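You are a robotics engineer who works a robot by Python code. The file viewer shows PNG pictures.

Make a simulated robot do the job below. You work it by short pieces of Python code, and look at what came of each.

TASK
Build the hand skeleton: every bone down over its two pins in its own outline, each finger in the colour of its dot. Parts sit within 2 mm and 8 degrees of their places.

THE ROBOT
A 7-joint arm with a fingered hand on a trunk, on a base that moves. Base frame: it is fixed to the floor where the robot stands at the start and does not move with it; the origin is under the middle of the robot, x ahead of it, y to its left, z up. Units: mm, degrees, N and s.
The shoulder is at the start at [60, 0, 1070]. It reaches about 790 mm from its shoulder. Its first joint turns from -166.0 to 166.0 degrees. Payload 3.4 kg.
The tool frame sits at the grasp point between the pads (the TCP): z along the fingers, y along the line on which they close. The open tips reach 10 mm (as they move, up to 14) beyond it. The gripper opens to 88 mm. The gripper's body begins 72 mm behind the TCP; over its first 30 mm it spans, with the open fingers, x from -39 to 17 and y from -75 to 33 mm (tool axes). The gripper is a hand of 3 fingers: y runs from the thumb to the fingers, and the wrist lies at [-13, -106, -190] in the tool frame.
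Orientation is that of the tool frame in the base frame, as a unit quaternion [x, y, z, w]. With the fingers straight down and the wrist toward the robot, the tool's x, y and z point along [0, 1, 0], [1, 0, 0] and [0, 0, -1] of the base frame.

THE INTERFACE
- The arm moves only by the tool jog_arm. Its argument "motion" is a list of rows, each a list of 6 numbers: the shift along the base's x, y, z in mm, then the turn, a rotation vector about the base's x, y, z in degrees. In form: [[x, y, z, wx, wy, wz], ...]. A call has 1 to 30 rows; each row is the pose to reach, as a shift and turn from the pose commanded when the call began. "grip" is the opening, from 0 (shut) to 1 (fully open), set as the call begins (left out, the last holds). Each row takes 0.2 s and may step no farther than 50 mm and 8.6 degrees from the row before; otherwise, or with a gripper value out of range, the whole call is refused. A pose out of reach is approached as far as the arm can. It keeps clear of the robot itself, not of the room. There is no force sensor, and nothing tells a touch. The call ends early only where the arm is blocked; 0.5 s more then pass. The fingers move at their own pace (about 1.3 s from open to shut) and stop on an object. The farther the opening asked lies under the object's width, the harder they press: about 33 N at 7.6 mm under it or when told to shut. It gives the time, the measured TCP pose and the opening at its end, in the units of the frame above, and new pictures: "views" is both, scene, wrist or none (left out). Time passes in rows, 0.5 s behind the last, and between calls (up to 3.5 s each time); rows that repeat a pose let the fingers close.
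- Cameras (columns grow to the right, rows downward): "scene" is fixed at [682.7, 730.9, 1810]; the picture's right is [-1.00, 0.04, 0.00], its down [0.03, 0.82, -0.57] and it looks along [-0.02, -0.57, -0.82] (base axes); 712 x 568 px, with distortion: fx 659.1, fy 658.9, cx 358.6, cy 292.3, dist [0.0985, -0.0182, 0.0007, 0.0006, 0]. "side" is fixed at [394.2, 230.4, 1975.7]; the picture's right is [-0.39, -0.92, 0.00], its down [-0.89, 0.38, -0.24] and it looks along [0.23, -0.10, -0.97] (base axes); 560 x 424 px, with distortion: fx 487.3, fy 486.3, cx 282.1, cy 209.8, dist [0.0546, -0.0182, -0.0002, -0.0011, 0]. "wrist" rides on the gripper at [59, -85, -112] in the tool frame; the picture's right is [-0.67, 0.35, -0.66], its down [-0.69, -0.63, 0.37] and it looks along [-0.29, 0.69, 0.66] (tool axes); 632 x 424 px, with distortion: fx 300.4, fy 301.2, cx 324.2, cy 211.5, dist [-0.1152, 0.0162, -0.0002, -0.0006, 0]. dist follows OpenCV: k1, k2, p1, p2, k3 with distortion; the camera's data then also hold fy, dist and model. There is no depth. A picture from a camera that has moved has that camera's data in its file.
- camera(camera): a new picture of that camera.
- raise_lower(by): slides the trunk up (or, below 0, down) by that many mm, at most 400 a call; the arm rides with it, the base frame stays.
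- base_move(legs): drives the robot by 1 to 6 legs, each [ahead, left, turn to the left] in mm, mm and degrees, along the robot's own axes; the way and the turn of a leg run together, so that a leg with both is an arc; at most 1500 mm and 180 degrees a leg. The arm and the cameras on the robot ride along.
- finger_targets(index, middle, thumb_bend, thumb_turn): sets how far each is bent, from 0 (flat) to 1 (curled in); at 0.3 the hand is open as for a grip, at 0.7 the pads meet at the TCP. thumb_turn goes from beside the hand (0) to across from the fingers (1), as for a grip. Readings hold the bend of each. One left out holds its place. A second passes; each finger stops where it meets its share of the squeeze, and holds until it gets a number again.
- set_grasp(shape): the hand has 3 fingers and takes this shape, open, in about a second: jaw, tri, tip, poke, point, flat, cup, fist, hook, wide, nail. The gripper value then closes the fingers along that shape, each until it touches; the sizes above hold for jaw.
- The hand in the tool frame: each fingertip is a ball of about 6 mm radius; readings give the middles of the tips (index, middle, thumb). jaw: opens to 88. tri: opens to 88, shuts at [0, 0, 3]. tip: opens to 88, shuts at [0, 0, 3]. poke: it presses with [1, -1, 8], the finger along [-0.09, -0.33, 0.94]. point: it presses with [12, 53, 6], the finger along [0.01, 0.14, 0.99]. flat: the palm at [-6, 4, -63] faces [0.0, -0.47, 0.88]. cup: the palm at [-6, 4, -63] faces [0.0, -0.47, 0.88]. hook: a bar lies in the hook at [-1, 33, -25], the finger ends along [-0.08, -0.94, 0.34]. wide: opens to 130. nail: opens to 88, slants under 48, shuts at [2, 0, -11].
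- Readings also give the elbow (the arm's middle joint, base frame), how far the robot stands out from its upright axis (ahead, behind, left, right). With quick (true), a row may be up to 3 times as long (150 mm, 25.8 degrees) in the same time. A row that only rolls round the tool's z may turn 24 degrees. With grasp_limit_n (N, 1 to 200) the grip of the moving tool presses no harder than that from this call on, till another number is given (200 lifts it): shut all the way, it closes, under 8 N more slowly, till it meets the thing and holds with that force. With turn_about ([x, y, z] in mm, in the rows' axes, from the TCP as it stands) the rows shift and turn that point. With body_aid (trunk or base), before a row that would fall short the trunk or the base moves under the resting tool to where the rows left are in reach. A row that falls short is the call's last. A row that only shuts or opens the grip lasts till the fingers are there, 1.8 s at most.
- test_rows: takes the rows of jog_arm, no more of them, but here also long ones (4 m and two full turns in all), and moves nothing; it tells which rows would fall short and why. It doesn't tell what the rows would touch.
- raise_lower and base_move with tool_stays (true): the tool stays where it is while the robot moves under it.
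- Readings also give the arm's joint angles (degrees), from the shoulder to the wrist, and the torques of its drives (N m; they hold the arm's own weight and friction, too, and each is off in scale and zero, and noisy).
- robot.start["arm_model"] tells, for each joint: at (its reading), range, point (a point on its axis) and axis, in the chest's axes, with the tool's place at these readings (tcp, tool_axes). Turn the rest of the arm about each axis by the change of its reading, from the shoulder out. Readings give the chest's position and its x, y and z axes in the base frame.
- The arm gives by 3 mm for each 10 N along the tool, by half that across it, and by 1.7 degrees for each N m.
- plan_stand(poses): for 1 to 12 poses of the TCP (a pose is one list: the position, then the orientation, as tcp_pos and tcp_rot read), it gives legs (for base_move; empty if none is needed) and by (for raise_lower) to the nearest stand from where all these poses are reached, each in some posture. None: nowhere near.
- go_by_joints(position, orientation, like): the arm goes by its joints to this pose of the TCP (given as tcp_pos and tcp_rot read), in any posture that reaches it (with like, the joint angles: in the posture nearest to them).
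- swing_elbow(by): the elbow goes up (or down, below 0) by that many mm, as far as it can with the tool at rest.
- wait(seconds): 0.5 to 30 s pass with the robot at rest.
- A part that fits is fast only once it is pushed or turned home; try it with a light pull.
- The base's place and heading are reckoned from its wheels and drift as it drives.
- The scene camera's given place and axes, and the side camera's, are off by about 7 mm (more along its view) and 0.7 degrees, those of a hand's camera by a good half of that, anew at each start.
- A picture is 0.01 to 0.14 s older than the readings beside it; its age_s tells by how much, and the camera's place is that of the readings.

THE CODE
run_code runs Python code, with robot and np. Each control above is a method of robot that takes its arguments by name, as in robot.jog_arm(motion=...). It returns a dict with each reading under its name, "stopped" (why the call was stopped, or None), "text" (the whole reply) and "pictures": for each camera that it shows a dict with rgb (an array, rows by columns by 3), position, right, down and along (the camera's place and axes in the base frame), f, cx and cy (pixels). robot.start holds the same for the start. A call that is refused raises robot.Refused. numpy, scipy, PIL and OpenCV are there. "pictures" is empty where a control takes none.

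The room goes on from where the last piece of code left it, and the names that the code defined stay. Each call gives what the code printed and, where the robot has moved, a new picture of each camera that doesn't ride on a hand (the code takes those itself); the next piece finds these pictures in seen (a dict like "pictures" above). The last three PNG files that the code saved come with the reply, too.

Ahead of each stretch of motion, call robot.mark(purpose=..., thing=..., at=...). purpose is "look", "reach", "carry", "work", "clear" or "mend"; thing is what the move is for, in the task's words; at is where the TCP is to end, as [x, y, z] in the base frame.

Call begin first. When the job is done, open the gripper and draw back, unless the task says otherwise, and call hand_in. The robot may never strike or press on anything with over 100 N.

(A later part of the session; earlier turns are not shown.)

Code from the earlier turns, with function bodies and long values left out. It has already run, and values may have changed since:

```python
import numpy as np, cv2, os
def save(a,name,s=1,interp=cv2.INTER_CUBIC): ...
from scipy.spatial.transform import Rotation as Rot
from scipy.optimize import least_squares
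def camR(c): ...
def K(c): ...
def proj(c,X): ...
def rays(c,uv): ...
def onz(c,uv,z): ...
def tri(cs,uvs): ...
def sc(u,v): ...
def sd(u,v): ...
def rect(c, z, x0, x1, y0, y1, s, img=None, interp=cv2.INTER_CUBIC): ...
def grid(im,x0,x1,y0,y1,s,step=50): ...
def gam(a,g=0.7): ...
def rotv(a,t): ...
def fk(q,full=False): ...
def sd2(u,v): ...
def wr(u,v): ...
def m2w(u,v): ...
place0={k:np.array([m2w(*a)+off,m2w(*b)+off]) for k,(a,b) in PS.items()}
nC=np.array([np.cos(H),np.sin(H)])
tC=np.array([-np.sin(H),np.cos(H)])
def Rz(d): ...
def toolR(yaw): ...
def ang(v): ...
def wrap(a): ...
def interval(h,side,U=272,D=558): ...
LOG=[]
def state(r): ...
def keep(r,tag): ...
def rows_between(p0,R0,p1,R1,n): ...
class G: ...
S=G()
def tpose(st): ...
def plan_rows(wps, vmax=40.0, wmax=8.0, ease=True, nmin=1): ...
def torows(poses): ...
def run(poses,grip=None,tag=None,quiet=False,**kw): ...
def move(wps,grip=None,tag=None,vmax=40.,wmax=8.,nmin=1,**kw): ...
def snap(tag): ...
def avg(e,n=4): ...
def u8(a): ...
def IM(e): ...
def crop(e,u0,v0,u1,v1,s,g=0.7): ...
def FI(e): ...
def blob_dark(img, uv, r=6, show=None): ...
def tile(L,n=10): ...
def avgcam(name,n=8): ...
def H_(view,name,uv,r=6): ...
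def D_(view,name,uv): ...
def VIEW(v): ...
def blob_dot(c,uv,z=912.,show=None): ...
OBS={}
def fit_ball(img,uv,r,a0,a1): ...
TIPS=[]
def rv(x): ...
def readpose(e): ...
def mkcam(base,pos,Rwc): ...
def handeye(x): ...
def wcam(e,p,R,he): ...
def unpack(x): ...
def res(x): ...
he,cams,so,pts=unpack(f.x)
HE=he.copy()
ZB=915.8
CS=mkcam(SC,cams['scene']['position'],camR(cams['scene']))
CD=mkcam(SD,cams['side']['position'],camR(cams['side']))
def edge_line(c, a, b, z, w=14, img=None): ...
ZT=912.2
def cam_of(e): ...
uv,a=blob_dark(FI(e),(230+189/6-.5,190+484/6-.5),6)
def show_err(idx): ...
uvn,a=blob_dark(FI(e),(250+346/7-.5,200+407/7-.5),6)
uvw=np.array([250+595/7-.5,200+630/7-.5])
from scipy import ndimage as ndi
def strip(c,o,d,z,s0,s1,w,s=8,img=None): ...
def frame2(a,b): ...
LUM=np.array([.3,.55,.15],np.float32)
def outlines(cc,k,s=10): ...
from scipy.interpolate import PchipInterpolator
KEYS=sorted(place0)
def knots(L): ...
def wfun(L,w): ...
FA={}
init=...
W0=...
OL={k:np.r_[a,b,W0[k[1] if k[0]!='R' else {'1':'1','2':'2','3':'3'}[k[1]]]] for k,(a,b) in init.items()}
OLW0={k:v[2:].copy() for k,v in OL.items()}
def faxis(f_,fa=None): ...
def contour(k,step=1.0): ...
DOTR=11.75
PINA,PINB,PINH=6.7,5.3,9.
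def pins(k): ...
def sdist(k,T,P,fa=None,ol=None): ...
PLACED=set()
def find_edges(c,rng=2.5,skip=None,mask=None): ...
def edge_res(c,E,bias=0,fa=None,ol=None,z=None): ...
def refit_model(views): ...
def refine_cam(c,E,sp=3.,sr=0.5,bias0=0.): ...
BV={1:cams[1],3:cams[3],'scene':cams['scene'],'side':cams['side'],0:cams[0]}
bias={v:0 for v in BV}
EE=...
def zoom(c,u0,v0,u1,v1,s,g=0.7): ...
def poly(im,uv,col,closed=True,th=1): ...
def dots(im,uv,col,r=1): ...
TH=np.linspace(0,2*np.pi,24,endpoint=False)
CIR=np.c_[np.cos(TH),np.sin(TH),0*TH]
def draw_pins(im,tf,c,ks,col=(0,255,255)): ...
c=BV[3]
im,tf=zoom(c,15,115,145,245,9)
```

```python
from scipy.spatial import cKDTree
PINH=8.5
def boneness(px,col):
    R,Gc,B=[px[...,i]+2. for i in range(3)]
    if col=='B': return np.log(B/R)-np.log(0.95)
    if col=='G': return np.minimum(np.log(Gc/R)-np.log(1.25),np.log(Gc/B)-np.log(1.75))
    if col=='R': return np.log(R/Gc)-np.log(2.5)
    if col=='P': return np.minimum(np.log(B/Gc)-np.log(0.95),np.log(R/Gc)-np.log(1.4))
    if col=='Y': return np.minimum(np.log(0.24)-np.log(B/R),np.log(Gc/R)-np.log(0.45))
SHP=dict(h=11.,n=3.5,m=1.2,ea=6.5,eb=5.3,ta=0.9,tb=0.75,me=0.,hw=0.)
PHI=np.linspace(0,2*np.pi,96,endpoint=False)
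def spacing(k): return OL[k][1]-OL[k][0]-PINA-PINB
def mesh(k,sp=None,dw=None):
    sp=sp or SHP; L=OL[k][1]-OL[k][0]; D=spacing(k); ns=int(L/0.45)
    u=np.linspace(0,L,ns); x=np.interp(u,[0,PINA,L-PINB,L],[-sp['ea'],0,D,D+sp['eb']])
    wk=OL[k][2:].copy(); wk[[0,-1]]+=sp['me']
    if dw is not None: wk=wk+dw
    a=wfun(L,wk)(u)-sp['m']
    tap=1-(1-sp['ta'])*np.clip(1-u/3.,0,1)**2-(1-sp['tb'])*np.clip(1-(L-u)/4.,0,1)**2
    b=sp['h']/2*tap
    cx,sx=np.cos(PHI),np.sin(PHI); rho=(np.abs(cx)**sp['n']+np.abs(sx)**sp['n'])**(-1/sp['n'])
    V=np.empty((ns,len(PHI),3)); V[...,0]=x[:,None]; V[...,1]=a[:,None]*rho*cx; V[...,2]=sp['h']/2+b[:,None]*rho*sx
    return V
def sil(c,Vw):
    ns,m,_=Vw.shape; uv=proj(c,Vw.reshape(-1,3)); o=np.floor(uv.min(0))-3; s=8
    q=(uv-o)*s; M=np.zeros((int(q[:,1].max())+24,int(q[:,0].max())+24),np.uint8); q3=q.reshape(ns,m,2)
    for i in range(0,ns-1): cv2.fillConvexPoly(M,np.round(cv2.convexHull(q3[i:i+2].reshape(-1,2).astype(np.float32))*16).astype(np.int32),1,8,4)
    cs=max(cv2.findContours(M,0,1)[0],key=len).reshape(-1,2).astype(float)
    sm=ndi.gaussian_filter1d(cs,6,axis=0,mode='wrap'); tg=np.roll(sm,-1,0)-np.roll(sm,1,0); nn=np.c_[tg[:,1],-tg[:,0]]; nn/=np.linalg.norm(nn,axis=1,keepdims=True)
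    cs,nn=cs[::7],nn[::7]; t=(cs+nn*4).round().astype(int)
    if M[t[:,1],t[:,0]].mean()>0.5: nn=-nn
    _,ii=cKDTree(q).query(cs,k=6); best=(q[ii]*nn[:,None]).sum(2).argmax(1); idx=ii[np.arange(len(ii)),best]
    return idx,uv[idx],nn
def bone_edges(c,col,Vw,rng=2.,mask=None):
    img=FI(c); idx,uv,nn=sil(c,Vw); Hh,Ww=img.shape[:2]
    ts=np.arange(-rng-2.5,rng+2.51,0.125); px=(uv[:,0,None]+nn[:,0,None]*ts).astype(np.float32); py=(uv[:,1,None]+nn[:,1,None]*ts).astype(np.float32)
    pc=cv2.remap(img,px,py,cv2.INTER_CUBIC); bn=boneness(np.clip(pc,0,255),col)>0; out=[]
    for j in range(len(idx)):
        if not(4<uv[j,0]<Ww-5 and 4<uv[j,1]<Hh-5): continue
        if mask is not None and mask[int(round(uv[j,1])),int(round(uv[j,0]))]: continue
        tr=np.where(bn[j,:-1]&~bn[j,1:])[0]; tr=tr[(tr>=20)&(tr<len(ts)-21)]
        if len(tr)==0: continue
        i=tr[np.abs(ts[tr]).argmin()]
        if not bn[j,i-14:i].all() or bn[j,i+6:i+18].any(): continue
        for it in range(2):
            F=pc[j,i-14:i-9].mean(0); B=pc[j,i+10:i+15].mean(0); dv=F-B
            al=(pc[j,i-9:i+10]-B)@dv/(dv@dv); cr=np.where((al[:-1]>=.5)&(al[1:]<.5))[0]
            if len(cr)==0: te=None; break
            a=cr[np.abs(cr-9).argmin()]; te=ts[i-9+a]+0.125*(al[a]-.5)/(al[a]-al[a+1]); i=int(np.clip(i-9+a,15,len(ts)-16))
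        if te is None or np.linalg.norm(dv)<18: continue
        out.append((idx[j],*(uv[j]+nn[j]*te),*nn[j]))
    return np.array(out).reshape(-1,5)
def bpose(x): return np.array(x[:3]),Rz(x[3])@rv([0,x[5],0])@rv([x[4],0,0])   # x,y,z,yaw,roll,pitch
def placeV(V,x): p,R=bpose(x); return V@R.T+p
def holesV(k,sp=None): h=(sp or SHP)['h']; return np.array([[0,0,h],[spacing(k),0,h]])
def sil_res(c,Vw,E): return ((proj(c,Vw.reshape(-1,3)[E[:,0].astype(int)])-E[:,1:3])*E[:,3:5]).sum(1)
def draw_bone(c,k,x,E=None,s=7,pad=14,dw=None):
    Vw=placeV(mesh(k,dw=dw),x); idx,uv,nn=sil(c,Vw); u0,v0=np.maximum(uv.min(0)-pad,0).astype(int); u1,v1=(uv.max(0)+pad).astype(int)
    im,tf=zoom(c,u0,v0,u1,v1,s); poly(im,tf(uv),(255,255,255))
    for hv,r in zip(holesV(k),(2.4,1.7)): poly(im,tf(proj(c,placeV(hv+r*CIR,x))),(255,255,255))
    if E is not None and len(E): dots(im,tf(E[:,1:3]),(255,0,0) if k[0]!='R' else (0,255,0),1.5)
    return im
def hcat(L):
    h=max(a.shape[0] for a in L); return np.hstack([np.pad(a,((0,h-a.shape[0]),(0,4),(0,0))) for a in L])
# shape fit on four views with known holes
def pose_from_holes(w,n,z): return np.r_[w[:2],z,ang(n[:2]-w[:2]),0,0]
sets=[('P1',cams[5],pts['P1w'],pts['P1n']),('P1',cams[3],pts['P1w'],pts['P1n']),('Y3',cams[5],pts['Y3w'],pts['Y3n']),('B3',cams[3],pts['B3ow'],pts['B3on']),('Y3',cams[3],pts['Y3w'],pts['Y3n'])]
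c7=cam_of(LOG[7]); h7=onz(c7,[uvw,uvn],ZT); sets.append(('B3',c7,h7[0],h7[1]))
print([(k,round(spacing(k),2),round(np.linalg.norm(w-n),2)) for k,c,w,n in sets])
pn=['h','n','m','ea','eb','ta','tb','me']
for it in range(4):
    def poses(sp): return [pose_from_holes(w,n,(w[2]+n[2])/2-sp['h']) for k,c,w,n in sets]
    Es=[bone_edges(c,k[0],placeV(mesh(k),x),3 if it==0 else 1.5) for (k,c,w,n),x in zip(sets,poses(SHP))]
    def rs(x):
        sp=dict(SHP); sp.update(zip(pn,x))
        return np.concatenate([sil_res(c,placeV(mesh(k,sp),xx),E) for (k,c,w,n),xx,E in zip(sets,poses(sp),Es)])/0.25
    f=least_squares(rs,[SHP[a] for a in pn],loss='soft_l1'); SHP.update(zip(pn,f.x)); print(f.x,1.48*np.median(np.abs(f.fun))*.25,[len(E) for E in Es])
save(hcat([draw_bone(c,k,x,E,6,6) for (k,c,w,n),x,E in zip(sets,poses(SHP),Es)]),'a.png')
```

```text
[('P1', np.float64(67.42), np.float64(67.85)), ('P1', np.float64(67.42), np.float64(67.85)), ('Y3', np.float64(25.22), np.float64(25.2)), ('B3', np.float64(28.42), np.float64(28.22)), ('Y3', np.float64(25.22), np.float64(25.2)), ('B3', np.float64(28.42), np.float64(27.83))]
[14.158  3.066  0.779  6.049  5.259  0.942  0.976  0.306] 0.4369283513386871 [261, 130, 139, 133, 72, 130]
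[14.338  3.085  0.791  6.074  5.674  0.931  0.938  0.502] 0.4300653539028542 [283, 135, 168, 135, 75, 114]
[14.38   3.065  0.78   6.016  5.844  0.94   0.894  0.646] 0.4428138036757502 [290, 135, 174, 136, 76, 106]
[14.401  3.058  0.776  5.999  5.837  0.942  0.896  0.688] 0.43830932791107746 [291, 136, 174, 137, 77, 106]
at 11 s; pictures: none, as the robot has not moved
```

View /workdir/runs/start0/a.png

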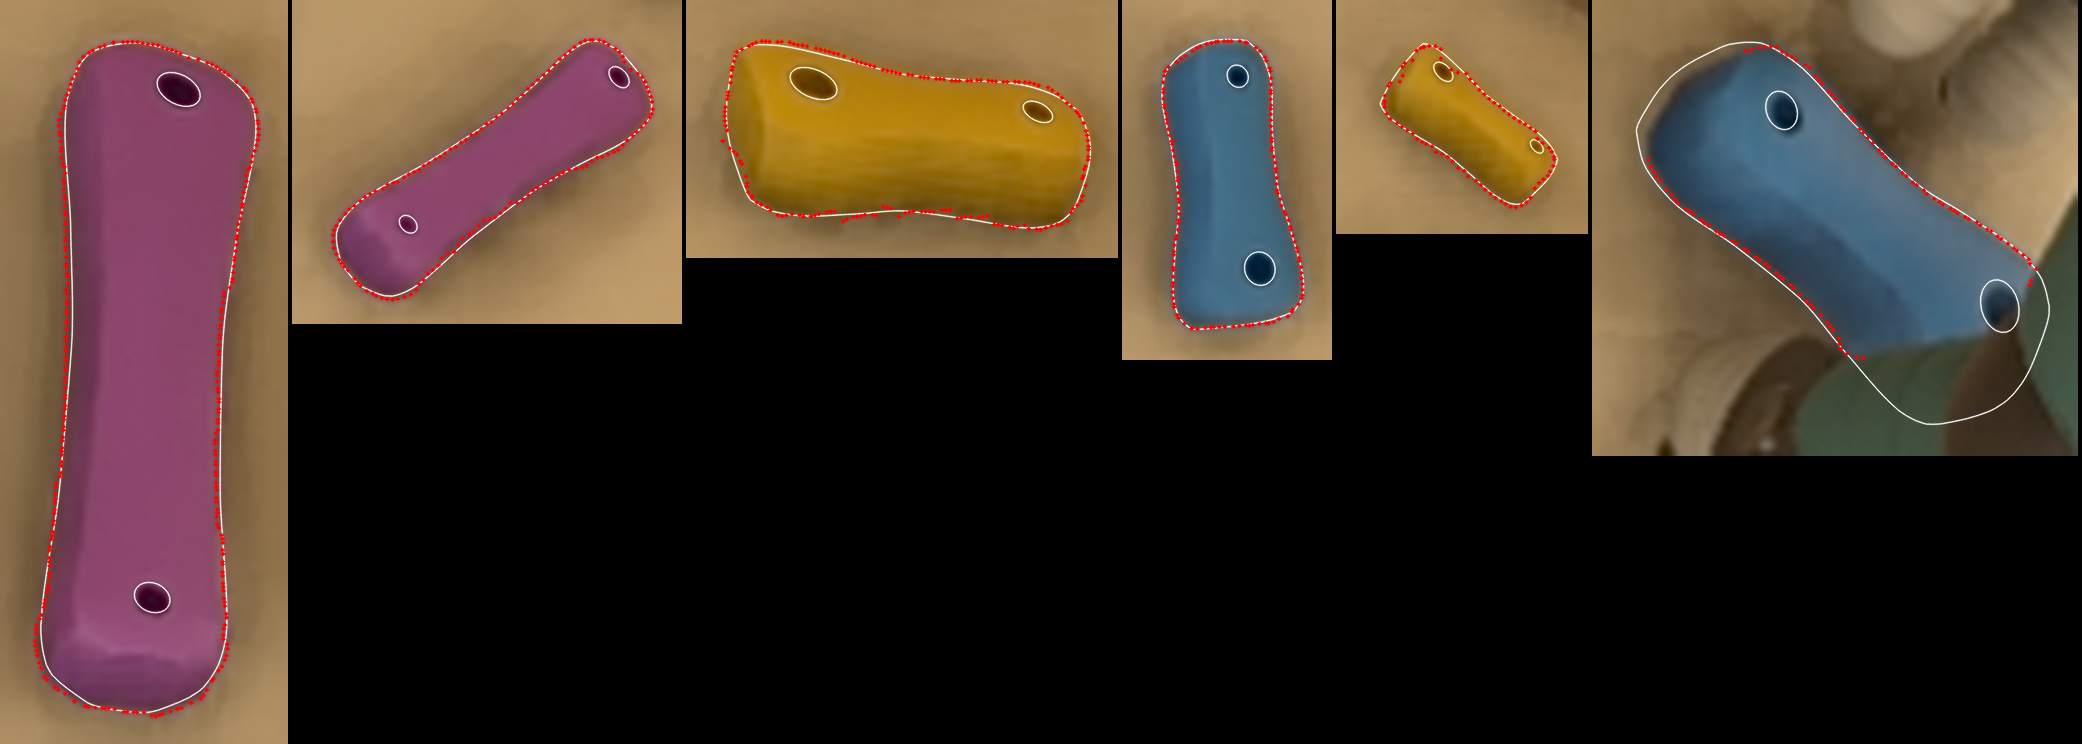

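```python
L=[]
for v in ['scene','side',1,3,0]:
    c=BV[v]; a,ss,ww=strip(c,988*nC,tC,900,-150,60,16,6); L.append(gam(u8(a),0.6))
    g=a@LUM; pr=g[:,60:420].mean(1); hp=pr-ndi.gaussian_filter1d(pr,18); i=hp.argmin()
    u=988-ww[i]; cu=c['position'][:2]@nC; print(v,'u',round(u,2),'slope',round((u-cu)/(c['position'][2]-900),3))
save(np.vstack(L),'b.png')
def mesh(k,sp=None,dw=None):
    sp=sp or SHP; L=OL[k][1]-OL[k][0]; D=spacing(k); ns=int(L/0.45)
    u=np.linspace(0,L,ns); x=np.interp(u,[0,PINA,L-PINB,L],[-sp['ea'],0,D,D+sp['eb']])
    wk=OL[k][2:].copy(); wk[[0,-1]]+=sp['me']
    if dw is not None: wk=wk+dw
    a=wfun(L,wk)(u)-sp['m']
    tap=1-(1-sp['ta'])*np.clip(1-u/3.,0,1)**2-(1-sp['tb'])*np.clip(1-(L-u)/4.,0,1)**2
    b=sp['h']/2*tap
    cx,sx=np.cos(PHI),np.sin(PHI); n=np.where(sx>0,sp['n'],sp.get('nb',sp['n'])); rho=(np.abs(cx)**n+np.abs(sx)**n)**(-1/n)
    V=np.empty((ns,len(PHI),3)); V[...,0]=x[:,None]; V[...,1]=a[:,None]*rho*cx; V[...,2]=sp['h']/2+b[:,None]*rho*sx
    return V
SHP['nb']=3.
for grp in ([0,1],[2,4],[3]):
    sp0=dict(SHP); pn=['h','n','nb','m','ea','eb','ta','tb','me']; ss_=[sets[i] for i in grp]
    x0=np.array([13,3.3,3.3,1,6.2,5.5,.9,.85,0.4]); sg=np.array([3,1,1,.5,.7,.7,.1,.1,.5])
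    for it in range(3):
        def poses(sp): return [pose_from_holes(w,n,(w[2]+n[2])/2-sp['h']) for k,c,w,n in ss_]
        Es=[bone_edges(c,k[0],placeV(mesh(k,sp0),x),2) for (k,c,w,n),x in zip(ss_,poses(sp0))]
        def rs(x):
            sp=dict(sp0); sp.update(zip(pn,x))
            return np.r_[np.concatenate([sil_res(c,placeV(mesh(k,sp),xx),E) for (k,c,w,n),xx,E in zip(ss_,poses(sp),Es)])/0.5,(x-x0)/sg]
        f=least_squares(rs,[sp0[a] for a in pn],loss='soft_l1'); sp0.update(zip(pn,f.x))
    print(ss_[0][0],f.x,1.48*np.median(np.abs(f.fun))*.5,np.sqrt(np.diag(np.linalg.inv(f.jac.T@f.jac)))[:3])
```

```text
scene u 988.5 slope 0.416
side u 988.67 slope 0.578
1 u 990.67 slope 1.196
3 u 990.33 slope 1.421
0 u 991.17 slope 1.917
P1 [14.917  2.769  5.053  0.851  7.209  6.409  0.797  0.693  0.689] 0.292625754171994 [0.793 0.203 1.404]
Y3 [14.018  3.408  3.727  0.886  5.957  5.708  0.865  0.867  0.807] 0.3973293151503486 [0.474 0.367 0.782]
B3 [13.557  3.018  3.883  0.879  6.219  5.595  0.869  0.894  0.39 ] 0.17561177861271365 [0.902 0.508 1.078]
at 11 s; pictures: b.png
```

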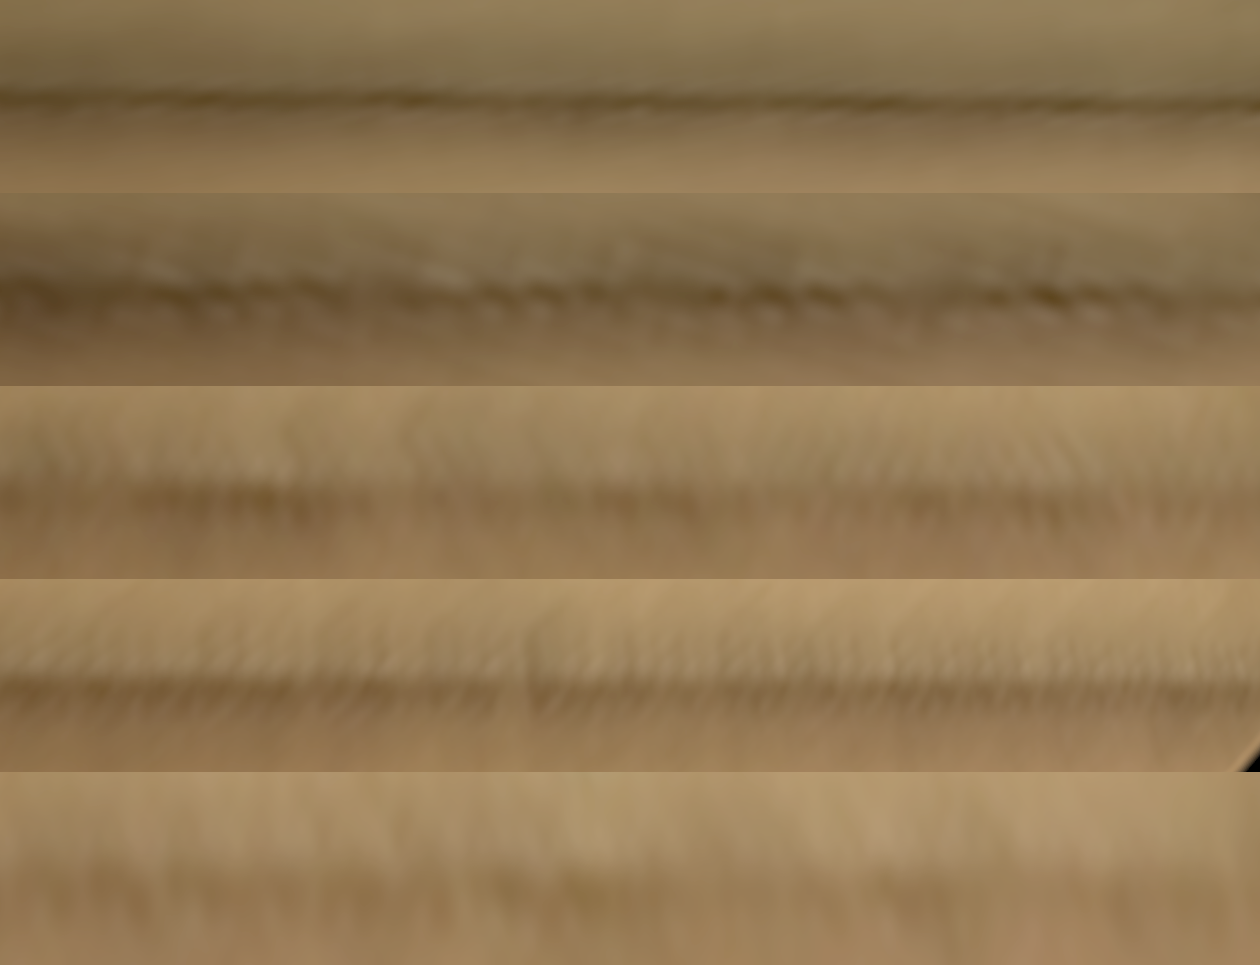

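```python
SHP=dict(h=13.6,n=3.1,nb=3.8,m=0.88,ea=6.2,eb=5.6,ta=0.87,tb=0.87,me=0.5)
pn=['h','n','nb','m','ea','eb','ta','tb','me']; sg0=np.array([1.5,.6,1,.3,.4,.4,.08,.08,.4])
def fit_shape(k,views,x0s,sp0=None,iters=3,sgs=None,pose_sg=(3,3,3,3,0.05,0.05)):
    # views: list of (cam, group, {0:uvw,1:uvn}); one pose per group
    sp0=dict(sp0 or SHP); base=np.array([sp0[a] for a in pn]); ng=len(x0s); x=np.zeros(len(pn)+9+6*ng); sgs=sg0 if sgs is None else sgs
    def un(x):
        sp=dict(zip(pn,base+x[:9])); return sp,x[9:18],[np.array(x0s[g])+x[18+6*g:24+6*g] for g in range(ng)]
    for it in range(iters):
        sp,dw,xs=un(x); V=mesh(k,sp,dw); Es=[bone_edges(c,k[0],placeV(V,xs[g]),3 if it==0 else 1.5) for c,g,h in views]
        def rs(x):
            sp,dw,xs=un(x); V=mesh(k,sp,dw); r=[x[:9]/sgs,dw/0.2]+[x[18+6*g:24+6*g]/np.array(pose_sg) for g in range(ng)]
            for (c,g,h),E in zip(views,Es):
                r.append(sil_res(c,placeV(V,xs[g]),E)/0.5)
                for j,uv in h.items(): r.append((proj(c,placeV(holesV(k,sp)[j],xs[g]))[0]-uv)/0.12)
            return np.concatenate(r)
        f=least_squares(rs,x,loss='soft_l1',max_nfev=12); x=f.x
    sp,dw,xs=un(x); return sp,dw,xs,Es,f
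def draw_bone(c,k,x,E=None,s=7,pad=10,dw=None,sp=None):
    Vw=placeV(mesh(k,sp,dw),x); idx,uv,nn=sil(c,Vw); u0,v0=np.maximum(uv.min(0)-pad,0).astype(int); u1,v1=(uv.max(0)+pad).astype(int)
    im,tf=zoom(c,u0,v0,u1,v1,s); poly(im,tf(uv),(255,255,255))
    for hv,r in zip(holesV(k,sp),(2.4,1.7)): poly(im,tf(proj(c,placeV(hv+r*CIR,x))),(255,255,255))
    if E is not None and len(E): dots(im,tf(E[:,1:3]),(255,0,0) if k[0]!='R' else (0,255,0),1.5)
    return im
def toolcam(e): return wcam(e,np.zeros(3),np.diag([1.,-1,-1]),HE)   # hand frame: x as tool, z up
uv8,_=blob_dark(FI(LOG[8]),(250+326/7-.5,200+457/7-.5),6)
t7,t8,t6=toolcam(LOG[7]),toolcam(LOG[8]),toolcam(LOG[6])
def init_from(c,uvn,k,ztop,yaw=0):
    n=onz(c,uvn,ztop)[0]; return np.r_[n[:2]-spacing(k)*Rz(yaw)[:2,0],ztop-SHP['h'],yaw,0,0]
vs=[(BV[3],0,{0:OBS[3,'B3ow'],1:OBS[3,'B3on']}),(t6,1,{1:uv}),(t7,2,{1:uvn}),(t8,3,{1:uv8})]
uv6,_=blob_dark(FI(LOG[6]),(230+189/6-.5,190+484/6-.5),6); vs[1]=(t6,1,{1:uv6})
x0s=[pose_from_holes(pts['B3ow'],pts['B3on'],ZT-13.6),init_from(t6,uv6,'B3',-32),init_from(t7,uvn,'B3',1),init_from(t8,uv8,'B3',1,3)]
sp,dw,xs,Es,f=fit_shape('B3',vs,x0s)
print({a:round(b,2) for a,b in sp.items()},dw); sg=np.sqrt(np.diag(np.linalg.inv(f.jac.T@f.jac)))
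for g,x in enumerate(xs): print(x,'top',x[2]+sp['h'],sg[18+6*g:24+6*g])
save(hcat([draw_bone(c,'B3',xs[g],E,6,6,dw,sp) for (c,g,h),E in zip(vs,Es)]),'a.png')
for i in (6,7,8): print(readpose(LOG[i])[0])
```

```text
{'h': np.float64(13.04), 'n': np.float64(3.7), 'nb': np.float64(4.64), 'm': np.float64(1.05), 'ea': np.float64(6.15), 'eb': np.float64(5.51), 'ta': np.float64(0.85), 'tb': np.float64(0.96), 'me': np.float64(0.62)} [-0.003 -0.072  0.05  -0.01  -0.172 -0.128  0.008  0.285  0.033]
[ 688.142 -161.767  899.098    7.476    0.005    0.001] top 912.1373292770234 [0.289 0.465 0.971 0.251 0.05  0.05 ]
[-13.889   0.463 -46.355   0.324  -0.001   0.003] top -33.31577238930147 [0.338 0.609 1.17  0.201 0.05  0.05 ]
[-16.87   -0.817 -12.969   0.345   0.     -0.005] top 0.0706824407129023 [0.381 0.665 1.071 0.212 0.05  0.05 ]
[-17.521   1.979 -13.246   2.558  -0.006  -0.   ] top -0.20608388578800962 [0.398 0.686 1.099 0.321 0.05  0.05 ]
[ 660.718 -243.226  944.652]
[ 662.674 -241.326  911.52 ]
[ 662.842 -241.007  911.73 ]
at 11 s; pictures: a.png
```

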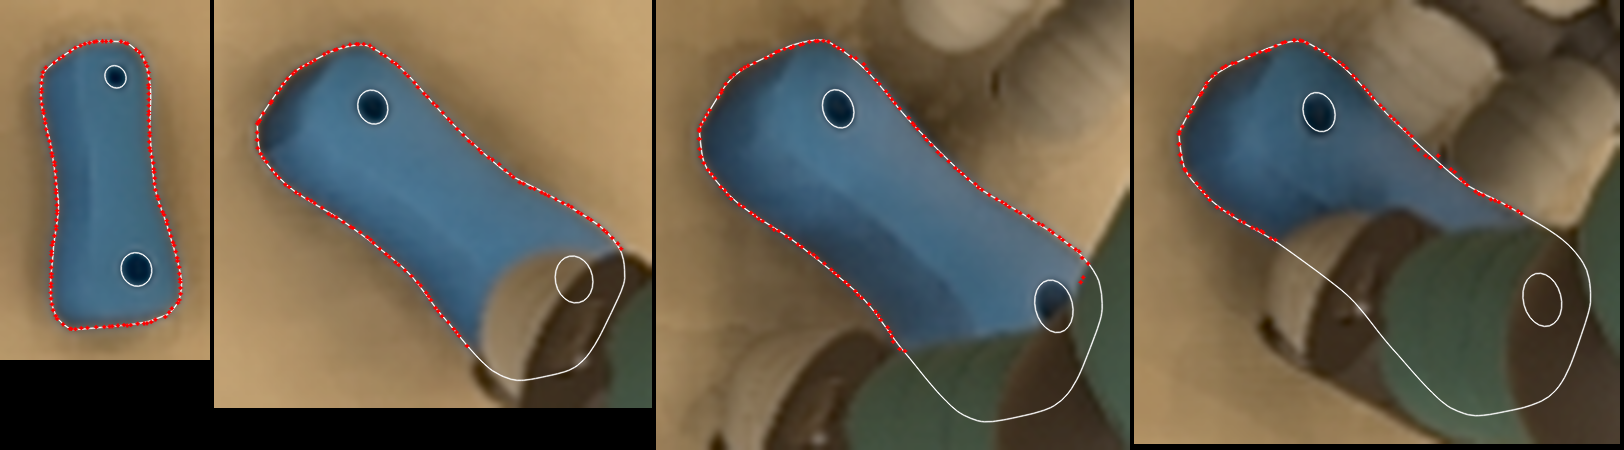

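```python
BONE={'B3':dict(sp=sp,dw=dw)}; XH=xs[3].copy()   # pose in the hand frame (x as tool, z up)
FLIP=np.diag([1.,-1,-1])
def bone_in_tool(x): p,R=bpose(x); return FLIP@p,FLIP@R
def place_frame(k,h=0.):
    P=pins(k); return np.r_[P[0],ZB+h],Rz(ang(P[1]-P[0]))
def tool_for(k,x,h):
    pb,Rb=bone_in_tool(x); pw,Rw=place_frame(k,h); R=Rw@Rb.T; return pw-R@pb,R
HANDP=np.array([(292,250),(302,228),(338,198),(362,178),(415,160),(475,178),(550,235),(590,210),(632,196),(632,424),(486,424),(484,388),(434,308),(378,338),(345,346),(312,343),(274,318),(276,290)],np.int32)
def handmask(extra=None):
    m=np.zeros((424,632),np.uint8); cv2.fillPoly(m,[HANDP],1)
    if extra is not None: cv2.fillConvexPoly(m,cv2.convexHull(extra.astype(np.int32)),1)
    return cv2.dilate(m,np.ones((7,7),np.uint8))>0
SOFF={1:(np.zeros(3),np.eye(3))}   # world = R@reading + t, per stand
def toworld(p,R,st): t,Q=SOFF[st]; return Q@p+t,Q@R
def tool_of_cam(c):
    cp,Rc=handeye(HE); R=camR(c).T@Rc; return c['position']-R@cp,R
def register(e,extra=None,rngs=(4,2,1.5),verbose=True):
    c0=wcam(e,*toworld(*readpose(e),e['stand']),HE); c=c0; m=handmask(extra)
    for rg in rngs:
        E=find_edges(c,rg,mask=m); c,x,s_,n_,sg=refine_cam(c,E,2.,0.3)
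    e['cam']=c; e['E']=E; e['bias']=x[6]; p,R=tool_of_cam(c); p0,R0=tool_of_cam(c0); e['tool']=(p,R)
    if verbose: print('reg',e['i'],e['tag'],'n',n_,'rms %.2f'%s_,'tool',p.round(2),'-read',(p-p0).round(2),Rot.from_matrix(R@R0.T).as_rotvec(degrees=True).round(2),'sg',sg[:6].round(2))
    return p,R
p1,R1=tool_for('B3',XH,PINH+7)
print(p1)
robot.mark(purpose='carry',thing='blue middle bone',at=[float(v) for v in tool_for('B3',XH,0)[0]])
p0=S.p.copy(); mid=lambda f,z:(np.r_[(p0+(p1-p0)*f)[:2],z],Rot.from_rotvec(f*Rot.from_matrix(R1@S.R.T).as_rotvec()).as_matrix()@S.R)
wps=[mid(0,930),mid(0.08,950),mid(0.25,962),mid(0.8,962),mid(0.96,954),(p1,R1)]
poses=plan_rows(wps,vmax=35); print(robot.test_rows(motion=torows(poses))['text'])
e=run(poses,tag='hovPlaceB3'); avg(e); print(S.r['fingertips'])
register(e)
save(gam(IM(e)),'a.png',2)
```

```text
[820.731  -6.212 944.545]
every row is in reach
fingertips at the last pose, as now bent (base frame): [[826.0, -13.0, 941.0], [812.0, -11.0, 941.0], [827.0, 8.0, 942.0]]
t 13.6 tcp [823.5  -5.2 943.9] err [ 2.769  1.012 -0.645] rot [-0.2   0.26  0.07] open 7.1 q [2.3, 51.3, 27.9, 63.5, -52.0, 93.8, 130.3] trunk [-543.0, 47.0]
[[4.9, 6.1, 3.3], [-8.2, 8.1, 2.8], [1.0, -12.7, 1.9]]
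reg 9 hovPlaceB3 n 924 rms 0.25 tool [824.87  -7.14 943.6 ] -read [ 1.92 -2.17 -0.14] [ 0.05  0.02 -0.06] sg [0.05 0.1  0.09 0.03 0.03 0.02]
at 14 s; pictures: scene, side, a.png
```

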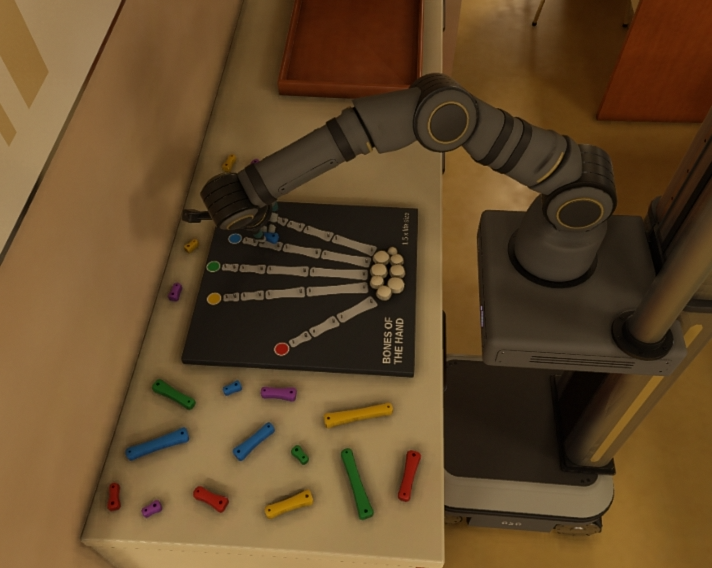

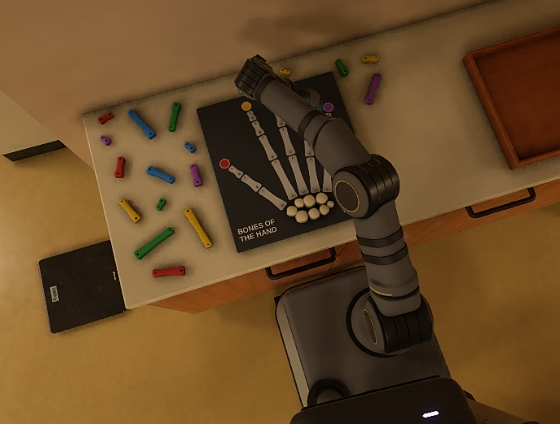

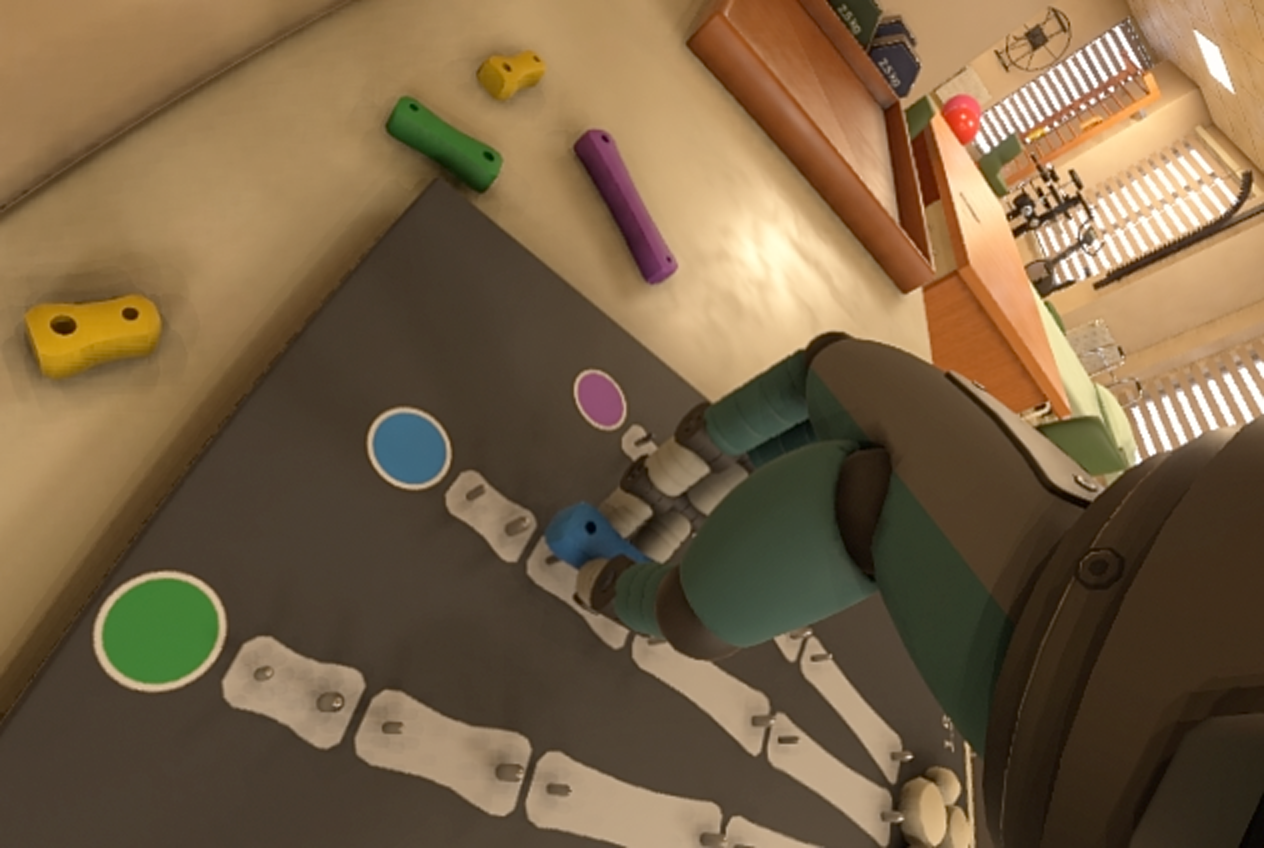

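```python
sh=[]
for nm,uv in dict(P1w=(595,138),P1n=(668,261),G3w=(491,155),G3n=(411,107),Y3w=(507,67),Y3n=(533,56),Y4w=(62,324),Y4n=(129,313)).items(): H_(9,nm,wr(*uv),8 if nm[:2]=='Y4' else 4)
H_(6,'P1w',wr(59,45),8)
save(tile(sh),'b.png')
for kk in [k for k in OBS if k[1][0]=='d' or k in[('scene','P1w'),('side','P1w'),('side','B3ow')]]: OBS.pop(kk)
LOG[0]['cam'],LOG[1]['cam'],LOG[3]['cam']=BV[0],BV[1],BV[3]
for i in (0,1,3): LOG[i]['E']=EE[i]; LOG[i]['bias']=bias[i]
LOG[5]['cam']=cams[5]; LOG[6]['cam']=cam_of(LOG[6])
FIX={'scene':dict(cam=BV['scene'],E=EE['scene'],bias=bias['scene']),'side':dict(cam=BV['side'],E=EE['side'],bias=bias['side'])}
def vo(v): return FIX[v] if isinstance(v,str) else LOG[v]
def vision_round(board_views,iters=2,model=True):
    for it in range(iters):
        if model: refit_model([(vo(v)['cam'],vo(v)['E'],vo(v)['bias'],1) for v in board_views])
        for v in board_views:
            o=vo(v); c,x,s_,n_,sg=refine_cam(o['cam'],o['E'],2,0.3); o['cam']=c; o['bias']=x[6]; o['rms']=s_
    print({v:round(vo(v)['rms'],2) for v in board_views})
BVS=['scene','side',0,1,3,9]
vision_round(BVS,3)
LOG[9]['E']=find_edges(LOG[9]['cam'],1.5,mask=handmask()); vision_round(BVS,2)
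for n in ['P1w','P1n','G3w','G3n','Y3w','Y3n','B3ow','B3on']:
    vs=[v for v,m in OBS if m==n and v in BVS]; print(n,vs,*tri([vo(v)['cam'] for v in vs],[OBS[v,n] for v in vs]))
for i in (0,1,3,9):
    p,R=tool_of_cam(LOG[i]['cam']); p0,R0=readpose(LOG[i]); print(i,p-p0,Rot.from_matrix(R@R0.T).as_rotvec(degrees=True))
im,tf=zoom(LOG[9]['cam'],30,170,480,424,3); c=LOG[9]['cam']; draw_pins(im,tf,c,[k for k in KEYS if k[0] in 'GB'])
for k,(uv_,T,sc_) in LOG[9]['E'].items(): dots(im,tf(uv_),(255,0,0),1)
save(im,'a.png')
```

```text
9 P1w [289.932  72.481] 20.2
9 P1n [333.909 129.354] 4.9
9 G3w [243.867  77.631] 17.4
9 G3n [206.485  53.264] 10.4
9 Y3w [253.08   33.269] 11.1
9 Y3n [267.697  29.034] 6.6
9 Y4w [ 31.26 162.24] 94.8
9 Y4n [ 64.65  156.464] 41.7
6 P1w [29.672 22.231] 56.3
{'scene': np.float64(0.13), 'side': np.float64(0.1), 0: np.float64(0.09), 1: np.float64(0.1), 3: np.float64(0.12), 9: np.float64(0.19)}
{'scene': np.float64(0.13), 'side': np.float64(0.1), 0: np.float64(0.09), 1: np.float64(0.1), 3: np.float64(0.13), 9: np.float64(0.19)}
P1w [3, 1, 9] [ 864.389 -216.678  902.576] [3.0305455822285503, 0.9579615719607879, 3.65005432902892]
P1n [3, 1, 9] [ 807.144 -167.438  912.41 ] [0.19753784438840133, 0.09672551364990929, 0.10275390729128689]
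G3w [3, 1, 9] [ 898.695 -146.098  912.132] [0.237486570575632, 0.18792078319302222, 0.06018424625712536]
G3n [3, 9] [ 929.976 -142.91   911.926] [0.1344106666218425, 0.1344106666217709]
Y3w [3, 9] [ 911.363 -206.616  912.175] [0.38935437802735196, 0.38935437802746764]
Y3n [3, 9] [ 902.87  -230.371  911.904] [0.37545837918121544, 0.37545837918102726]
B3ow [3, 1] [ 688.284 -162.13   911.878] [0.01417445648435804, 0.014174456484602678]
B3on [3, 1] [ 716.205 -158.198  912.278] [0.15017249402329058, 0.15017249402320032]
0 [-4.146  2.26  -0.93 ] [-0.058 -0.202  0.102]
1 [ 0.191 -0.494  0.097] [-0.063 -0.    -0.013]
3 [0.19  0.324 0.003] [-0.095 -0.061  0.036]
9 [ 1.926 -2.18  -0.022] [ 0.146 -0.059 -0.033]
at 14 s; pictures: b.png, a.png
```

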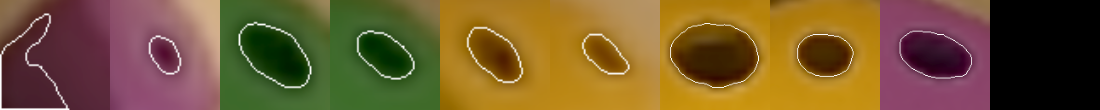

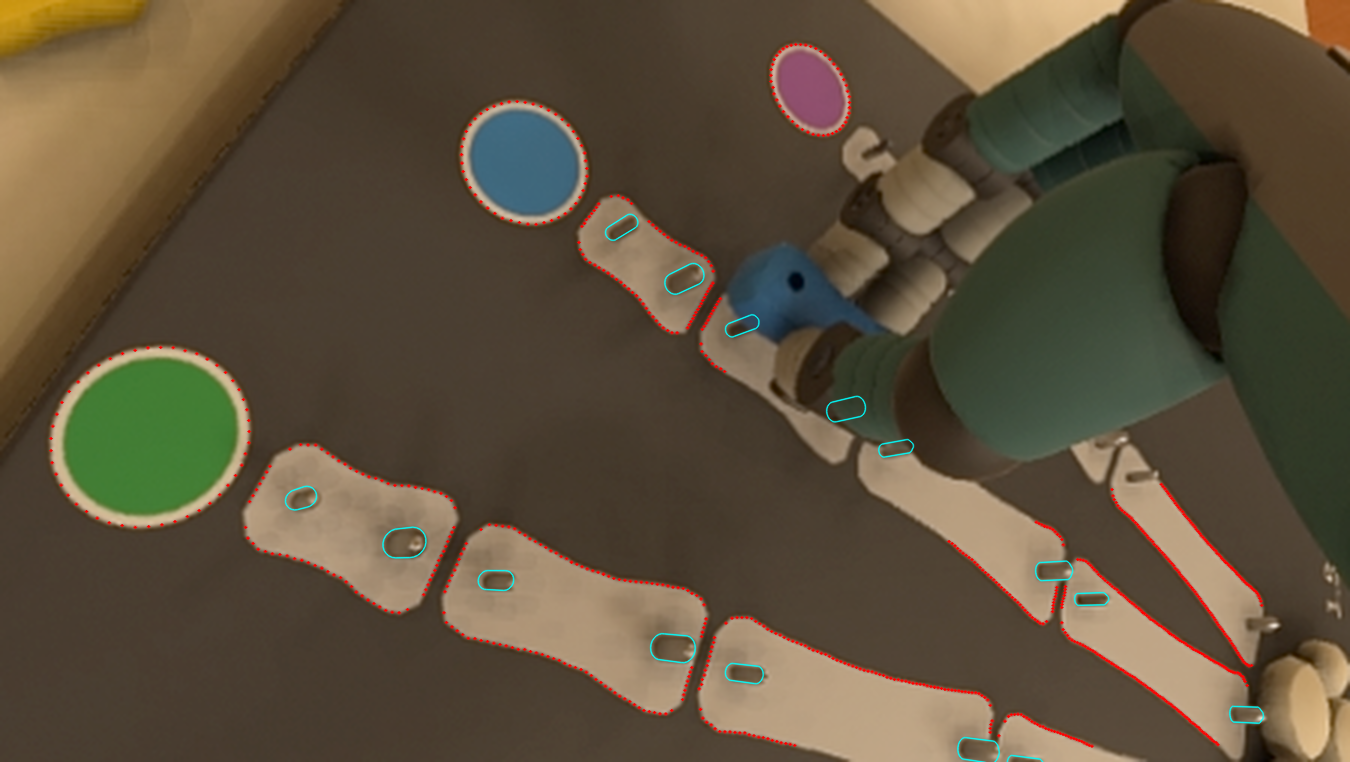

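```python
OBS.pop((9,'P1w'))
def pts_and_cams(free):
    nm=sorted({n for v,n in OBS if sum(m==n for _,m in OBS)>1}); X={n:tri([vo(v)['cam'] for v,m in OBS if m==n],[uv for (v,m),uv in OBS.items() if m==n])[0] for n in nm}
    def un(x):
        cs={v:mkcam(LOG[v],LOG[v]['cam']['position']+x[6*i:6*i+3],rv(x[6*i+3:6*i+6])@camR(LOG[v]['cam'])) for i,v in enumerate(free)}
        return cs,{n:X[n]+x[6*len(free)+3*i:][:3] for i,n in enumerate(nm)}
    def rs(x):
        cs,P=un(x); return np.concatenate([(proj(cs.get(v) or vo(v)['cam'],P[n])[0]-uv)/0.15 for (v,n),uv in OBS.items() if n in P]+[x[:6*len(free)]/np.tile([3,3,3,.15,.15,.15],len(free))])
    f=least_squares(rs,np.zeros(6*len(free)+3*len(nm)),loss='soft_l1'); print(f.cost,f.x[:6*len(free)]); return un(f.x)
cs,PT=pts_and_cams([5]); LOG[5]['cam']=cs[5]; print(PT)
def fit_he(views,verbose=True):
    sts=sorted({LOG[i]['stand'] for i in views})
    def rs(x,show=False):
        he=x[:6]; cp,Rc=handeye(he); r=[he[:3]/np.array([5,5,6]),he[3:]/0.4,[x[7]/0.004]]
        for i in views:
            e=LOG[i]; j=8+3*sts.index(e['stand']); Q=Rz(x[j+2]); c0=np.array([800,50,ZB]); p,R=readpose(e)
            pc=c0+(Q@(p+R@cp-c0))*(1+x[7])+np.r_[x[j:j+2],x[6]]; Rw=Rc@(Q@R).T
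            dp=e['cam']['position']-pc; dr=Rot.from_matrix(camR(e['cam']).T@Rw).as_rotvec(degrees=True); wt=0.5 if i in(0,5) else 1
            r+=[dp/0.6*wt,dr/0.08*wt]
            if show: print(i,e['tag'],dp.round(2),dr.round(2))
        ct=wcam(LOG[0],np.zeros(3),np.eye(3),he)
        for j,(X,uv) in enumerate(TIPS): r.append((proj(ct,X)[0]-uv)/(0.8 if j%3<2 else 2.5))
        if show: print([(proj(ct,X)[0]-uv).round(1).tolist() for X,uv in TIPS])
        r.append(x[8:]/np.tile([10,10,1.],len(sts)))
        return np.concatenate(r)
    f=least_squares(rs,np.r_[HE,np.zeros(2+3*len(sts))],loss='soft_l1'); sg=np.sqrt(np.diag(np.linalg.inv(f.jac.T@f.jac)))
    if verbose: rs(f.x,True)
    print('he',f.x[:6],sg[:6],'\nz,scale',f.x[6:8],sg[6:8],'stands',f.x[8:]); 
    so={}
    for j,s_ in enumerate(sts):
        Q=Rz(f.x[10+3*j]); c0=np.array([800,50,ZB]); so[s_]=(c0-Q@c0+np.r_[f.x[8+3*j:10+3*j],f.x[6]],Q)
    return f.x,so
xhe,so_=fit_he([0,1,3,5,9])
c=LOG[9]['cam']; im,tf=zoom(c,105,310,285,410,8); draw_pins(im,tf,c,['G2','G3','G4']); save(im,'a.png')
save(hcat([crop(LOG[8],262,235,352,325,8),crop(LOG[9],262,235,352,325,8)]),'b.png')
```

```text
13.760600760028025 [ 0.452  0.122  0.013  0.004 -0.02   0.009]
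{'B3on': array([ 716.279, -158.265,  912.229]), 'B3ow': array([ 688.28 , -162.127,  911.877]), 'G3n': array([ 929.94 , -142.85 ,  911.891]), 'G3w': array([ 898.704, -146.062,  912.132]), 'P1n': array([ 807.168, -167.473,  912.417]), 'P1w': array([ 857.868, -213.505,  911.723]), 'Y3n': array([ 902.906, -230.301,  911.91 ]), 'Y3w': array([ 911.372, -206.474,  912.183])}
0 start [-0.05 -0.01 -1.02] [-0.02 -0.18 -0.01]
1 s1 [ 0.19 -0.19  0.31] [-0.02  0.02  0.  ]
3 in1b [-0.18  0.71 -0.16] [-0.05 -0.06  0.05]
5 hovB3b [-0.36  0.86 -0.09] [ 0.01 -0.03  0.  ]
9 hovPlaceB3 [ 0.08 -0.73  0.1 ] [ 0.15 -0.1  -0.02]
[[-0.2, -0.2], [0.4, -0.0], [-0.9, 0.8], [0.7, 0.2], [-0.6, 0.1], [0.7, 0.1]]
he [ 4.115 -3.687 -9.7   -0.168  0.39   0.606] [0.81  0.657 0.858 0.177 0.108 0.175] 
z,scale [-0.299 -0.002] [0.799 0.003] stands [-3.712 -0.62  -0.313  1.727 -2.243 -0.437]
at 14 s; pictures: a.png, b.png
```

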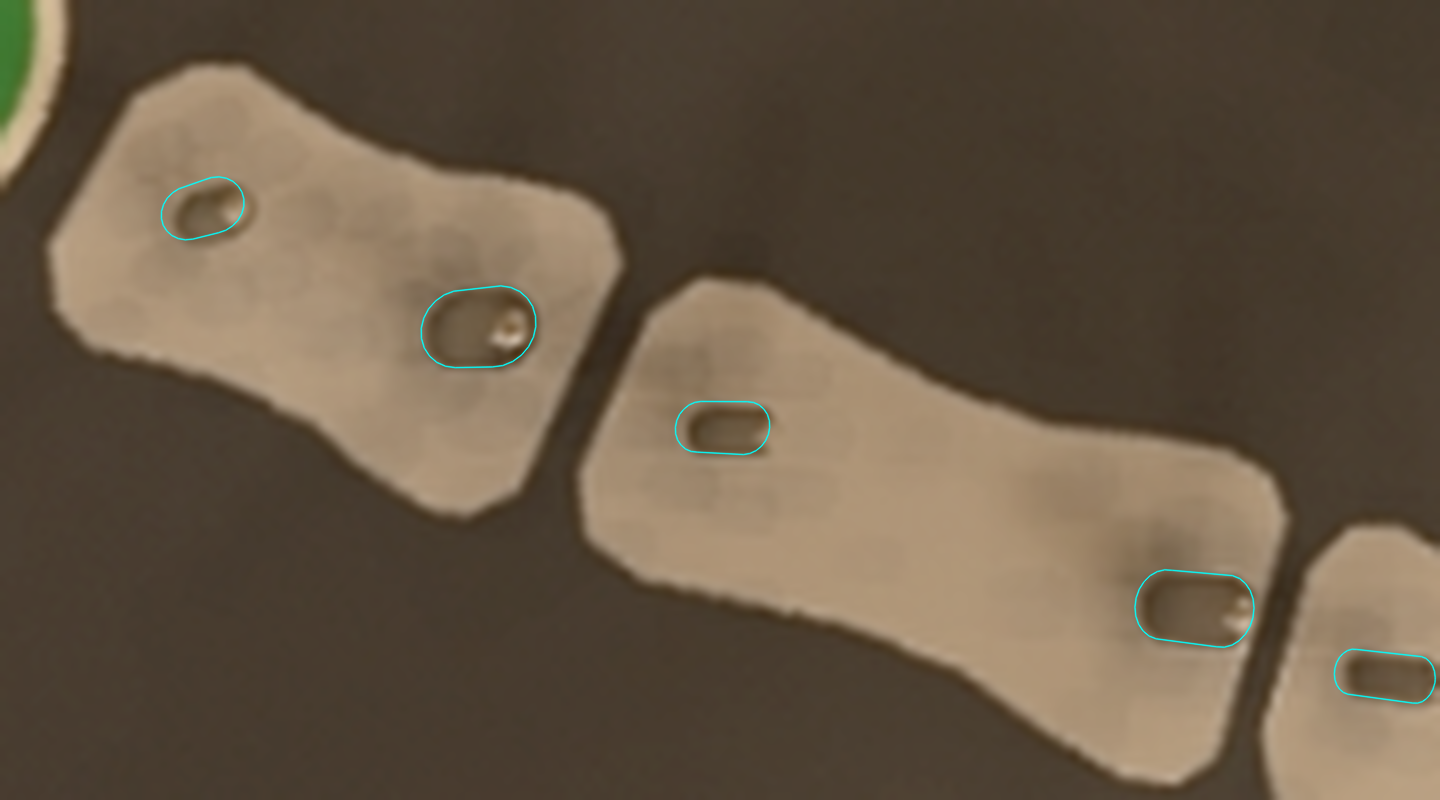

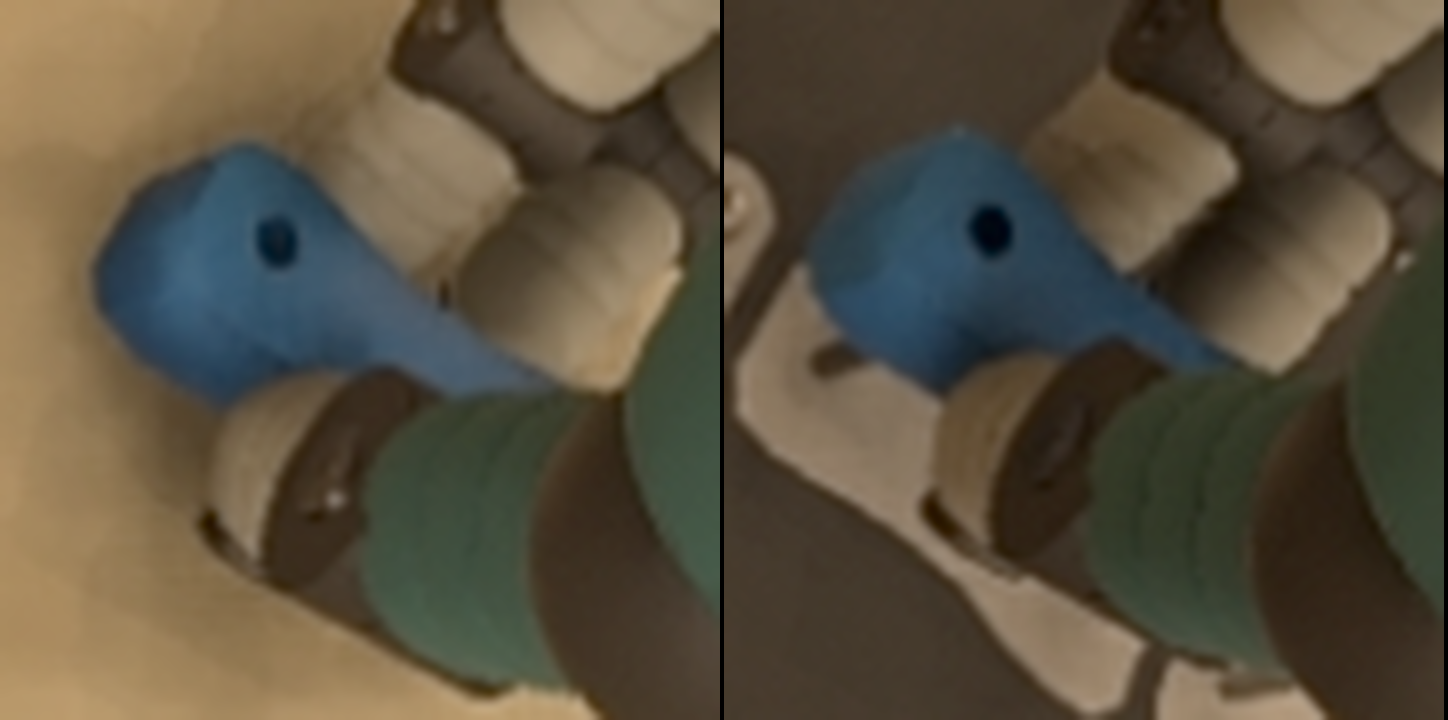

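```python
HE=xhe[:6].copy(); SOFF.update(so_); PINB=5.4
def fit_pose(k,views,x0,sg,xp=None,iters=3,rng0=3.,wts=None):
    # views: list of (cam,{hole:uv},mask); x0 start, xp prior mean, sg prior sigma
    b=BONE.get(k,{}); sp=b.get('sp',SHP); V=mesh(k,sp,b.get('dw')); x=np.array(x0,float); xp=x.copy() if xp is None else np.array(xp,float); sg=np.array(sg,float)
    for it in range(iters):
        Es=[bone_edges(c,k[0],placeV(V,x),rng0 if it==0 else 1.5,m) for c,h,m in views]; Vs=[V.reshape(-1,3)[E[:,0].astype(int)] for E in Es]
        def rs(x):
            r=[(x-xp)/sg*1.0]
            for (c,h,m),E,v in zip(views,Es,Vs):
                if len(E): q=((proj(c,placeV(v,x))-E[:,1:3])*E[:,3:5]).sum(1)/0.45; r.append(np.sign(q)*np.sqrt(np.log1p((q/0.8)**2))*0.8)
                for j,uv in h.items(): r.append((proj(c,placeV(holesV(k,sp)[j],x))[0]-uv)/0.15)
            return np.concatenate(r)
        f=least_squares(rs,x); x=f.x
    return x,np.sqrt(np.diag(np.linalg.inv(f.jac.T@f.jac))),Es,f
def showb(c,k,x,E,s=7,pad=8): b=BONE.get(k,{}); return draw_bone(c,k,x,E,s,pad,b.get('dw'),b.get('sp'))
t8,t9=toolcam(LOG[8]),toolcam(LOG[9])
x0=init_from(t8,uv8,'B3',0.8,2.5); x0[2]=0.8-sp['h']
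x8,sg,E8,f=fit_pose('B3',[(t8,{1:uv8},None)],x0,[3,3,.3,3,1,1]); print(x8,sg,f.cost)
uv9,_=blob_dark(FI(LOG[9]),uv8+[-1.3,-1.3],6); print(uv9-uv8)
for pri in ([3,3,.3,3,.3,.3],[3,3,.6,3,3,3],[3,3,3,3,10,10]):
    x9,sg,E9,f=fit_pose('B3',[(t9,{1:uv9},None)],x8,pri); print(x9,sg,f.cost)
SC9=avgcam('scene'); cs9=mkcam(SC9,FIX['scene']['cam']['position'],camR(FIX['scene']['cam']))
def cam_in_hand(c,p,R): Rh=R@FLIP; return mkcam(c,Rh.T@(c['position']-p),camR(c)@Rh)
ch=cam_in_hand(cs9,*tool_of_cam(LOG[9]['cam']))
x9,sg,E9,f=fit_pose('B3',[(t9,{1:uv9},None),(ch,{},None)],x8,[3,3,.6,3,3,3]); print(x9,sg,f.cost)
save(hcat([showb(t8,'B3',x8,E8[0]),showb(t9,'B3',x9,E9[0]),showb(ch,'B3',x9,E9[1],14)]),'a.png')
```

```text
[-17.048   2.574 -12.172   3.237  -1.845  -0.362] [0.152 0.223 0.277 0.352 0.601 0.426] 10.65184138230859
[-1.288 -1.391]
[-16.034   2.855 -12.313   2.159  -2.148  -0.47 ] [0.125 0.237 0.269 0.347 0.281 0.252] 12.69786008151572
[-15.927   2.615 -12.356   2.184  -4.198  -0.789] [0.174 0.341 0.483 0.423 0.742 0.49 ] 7.803691452649597
[-15.966   2.407 -12.669   2.372  -4.075  -0.986] [0.217 0.512 0.799 0.487 0.847 0.602] 8.670602057685908
[-16.001   2.463 -12.449   2.291  -4.201  -0.676] [0.135 0.262 0.351 0.407 0.709 0.477] 13.717573069661071
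at 14 s; pictures: a.png
```

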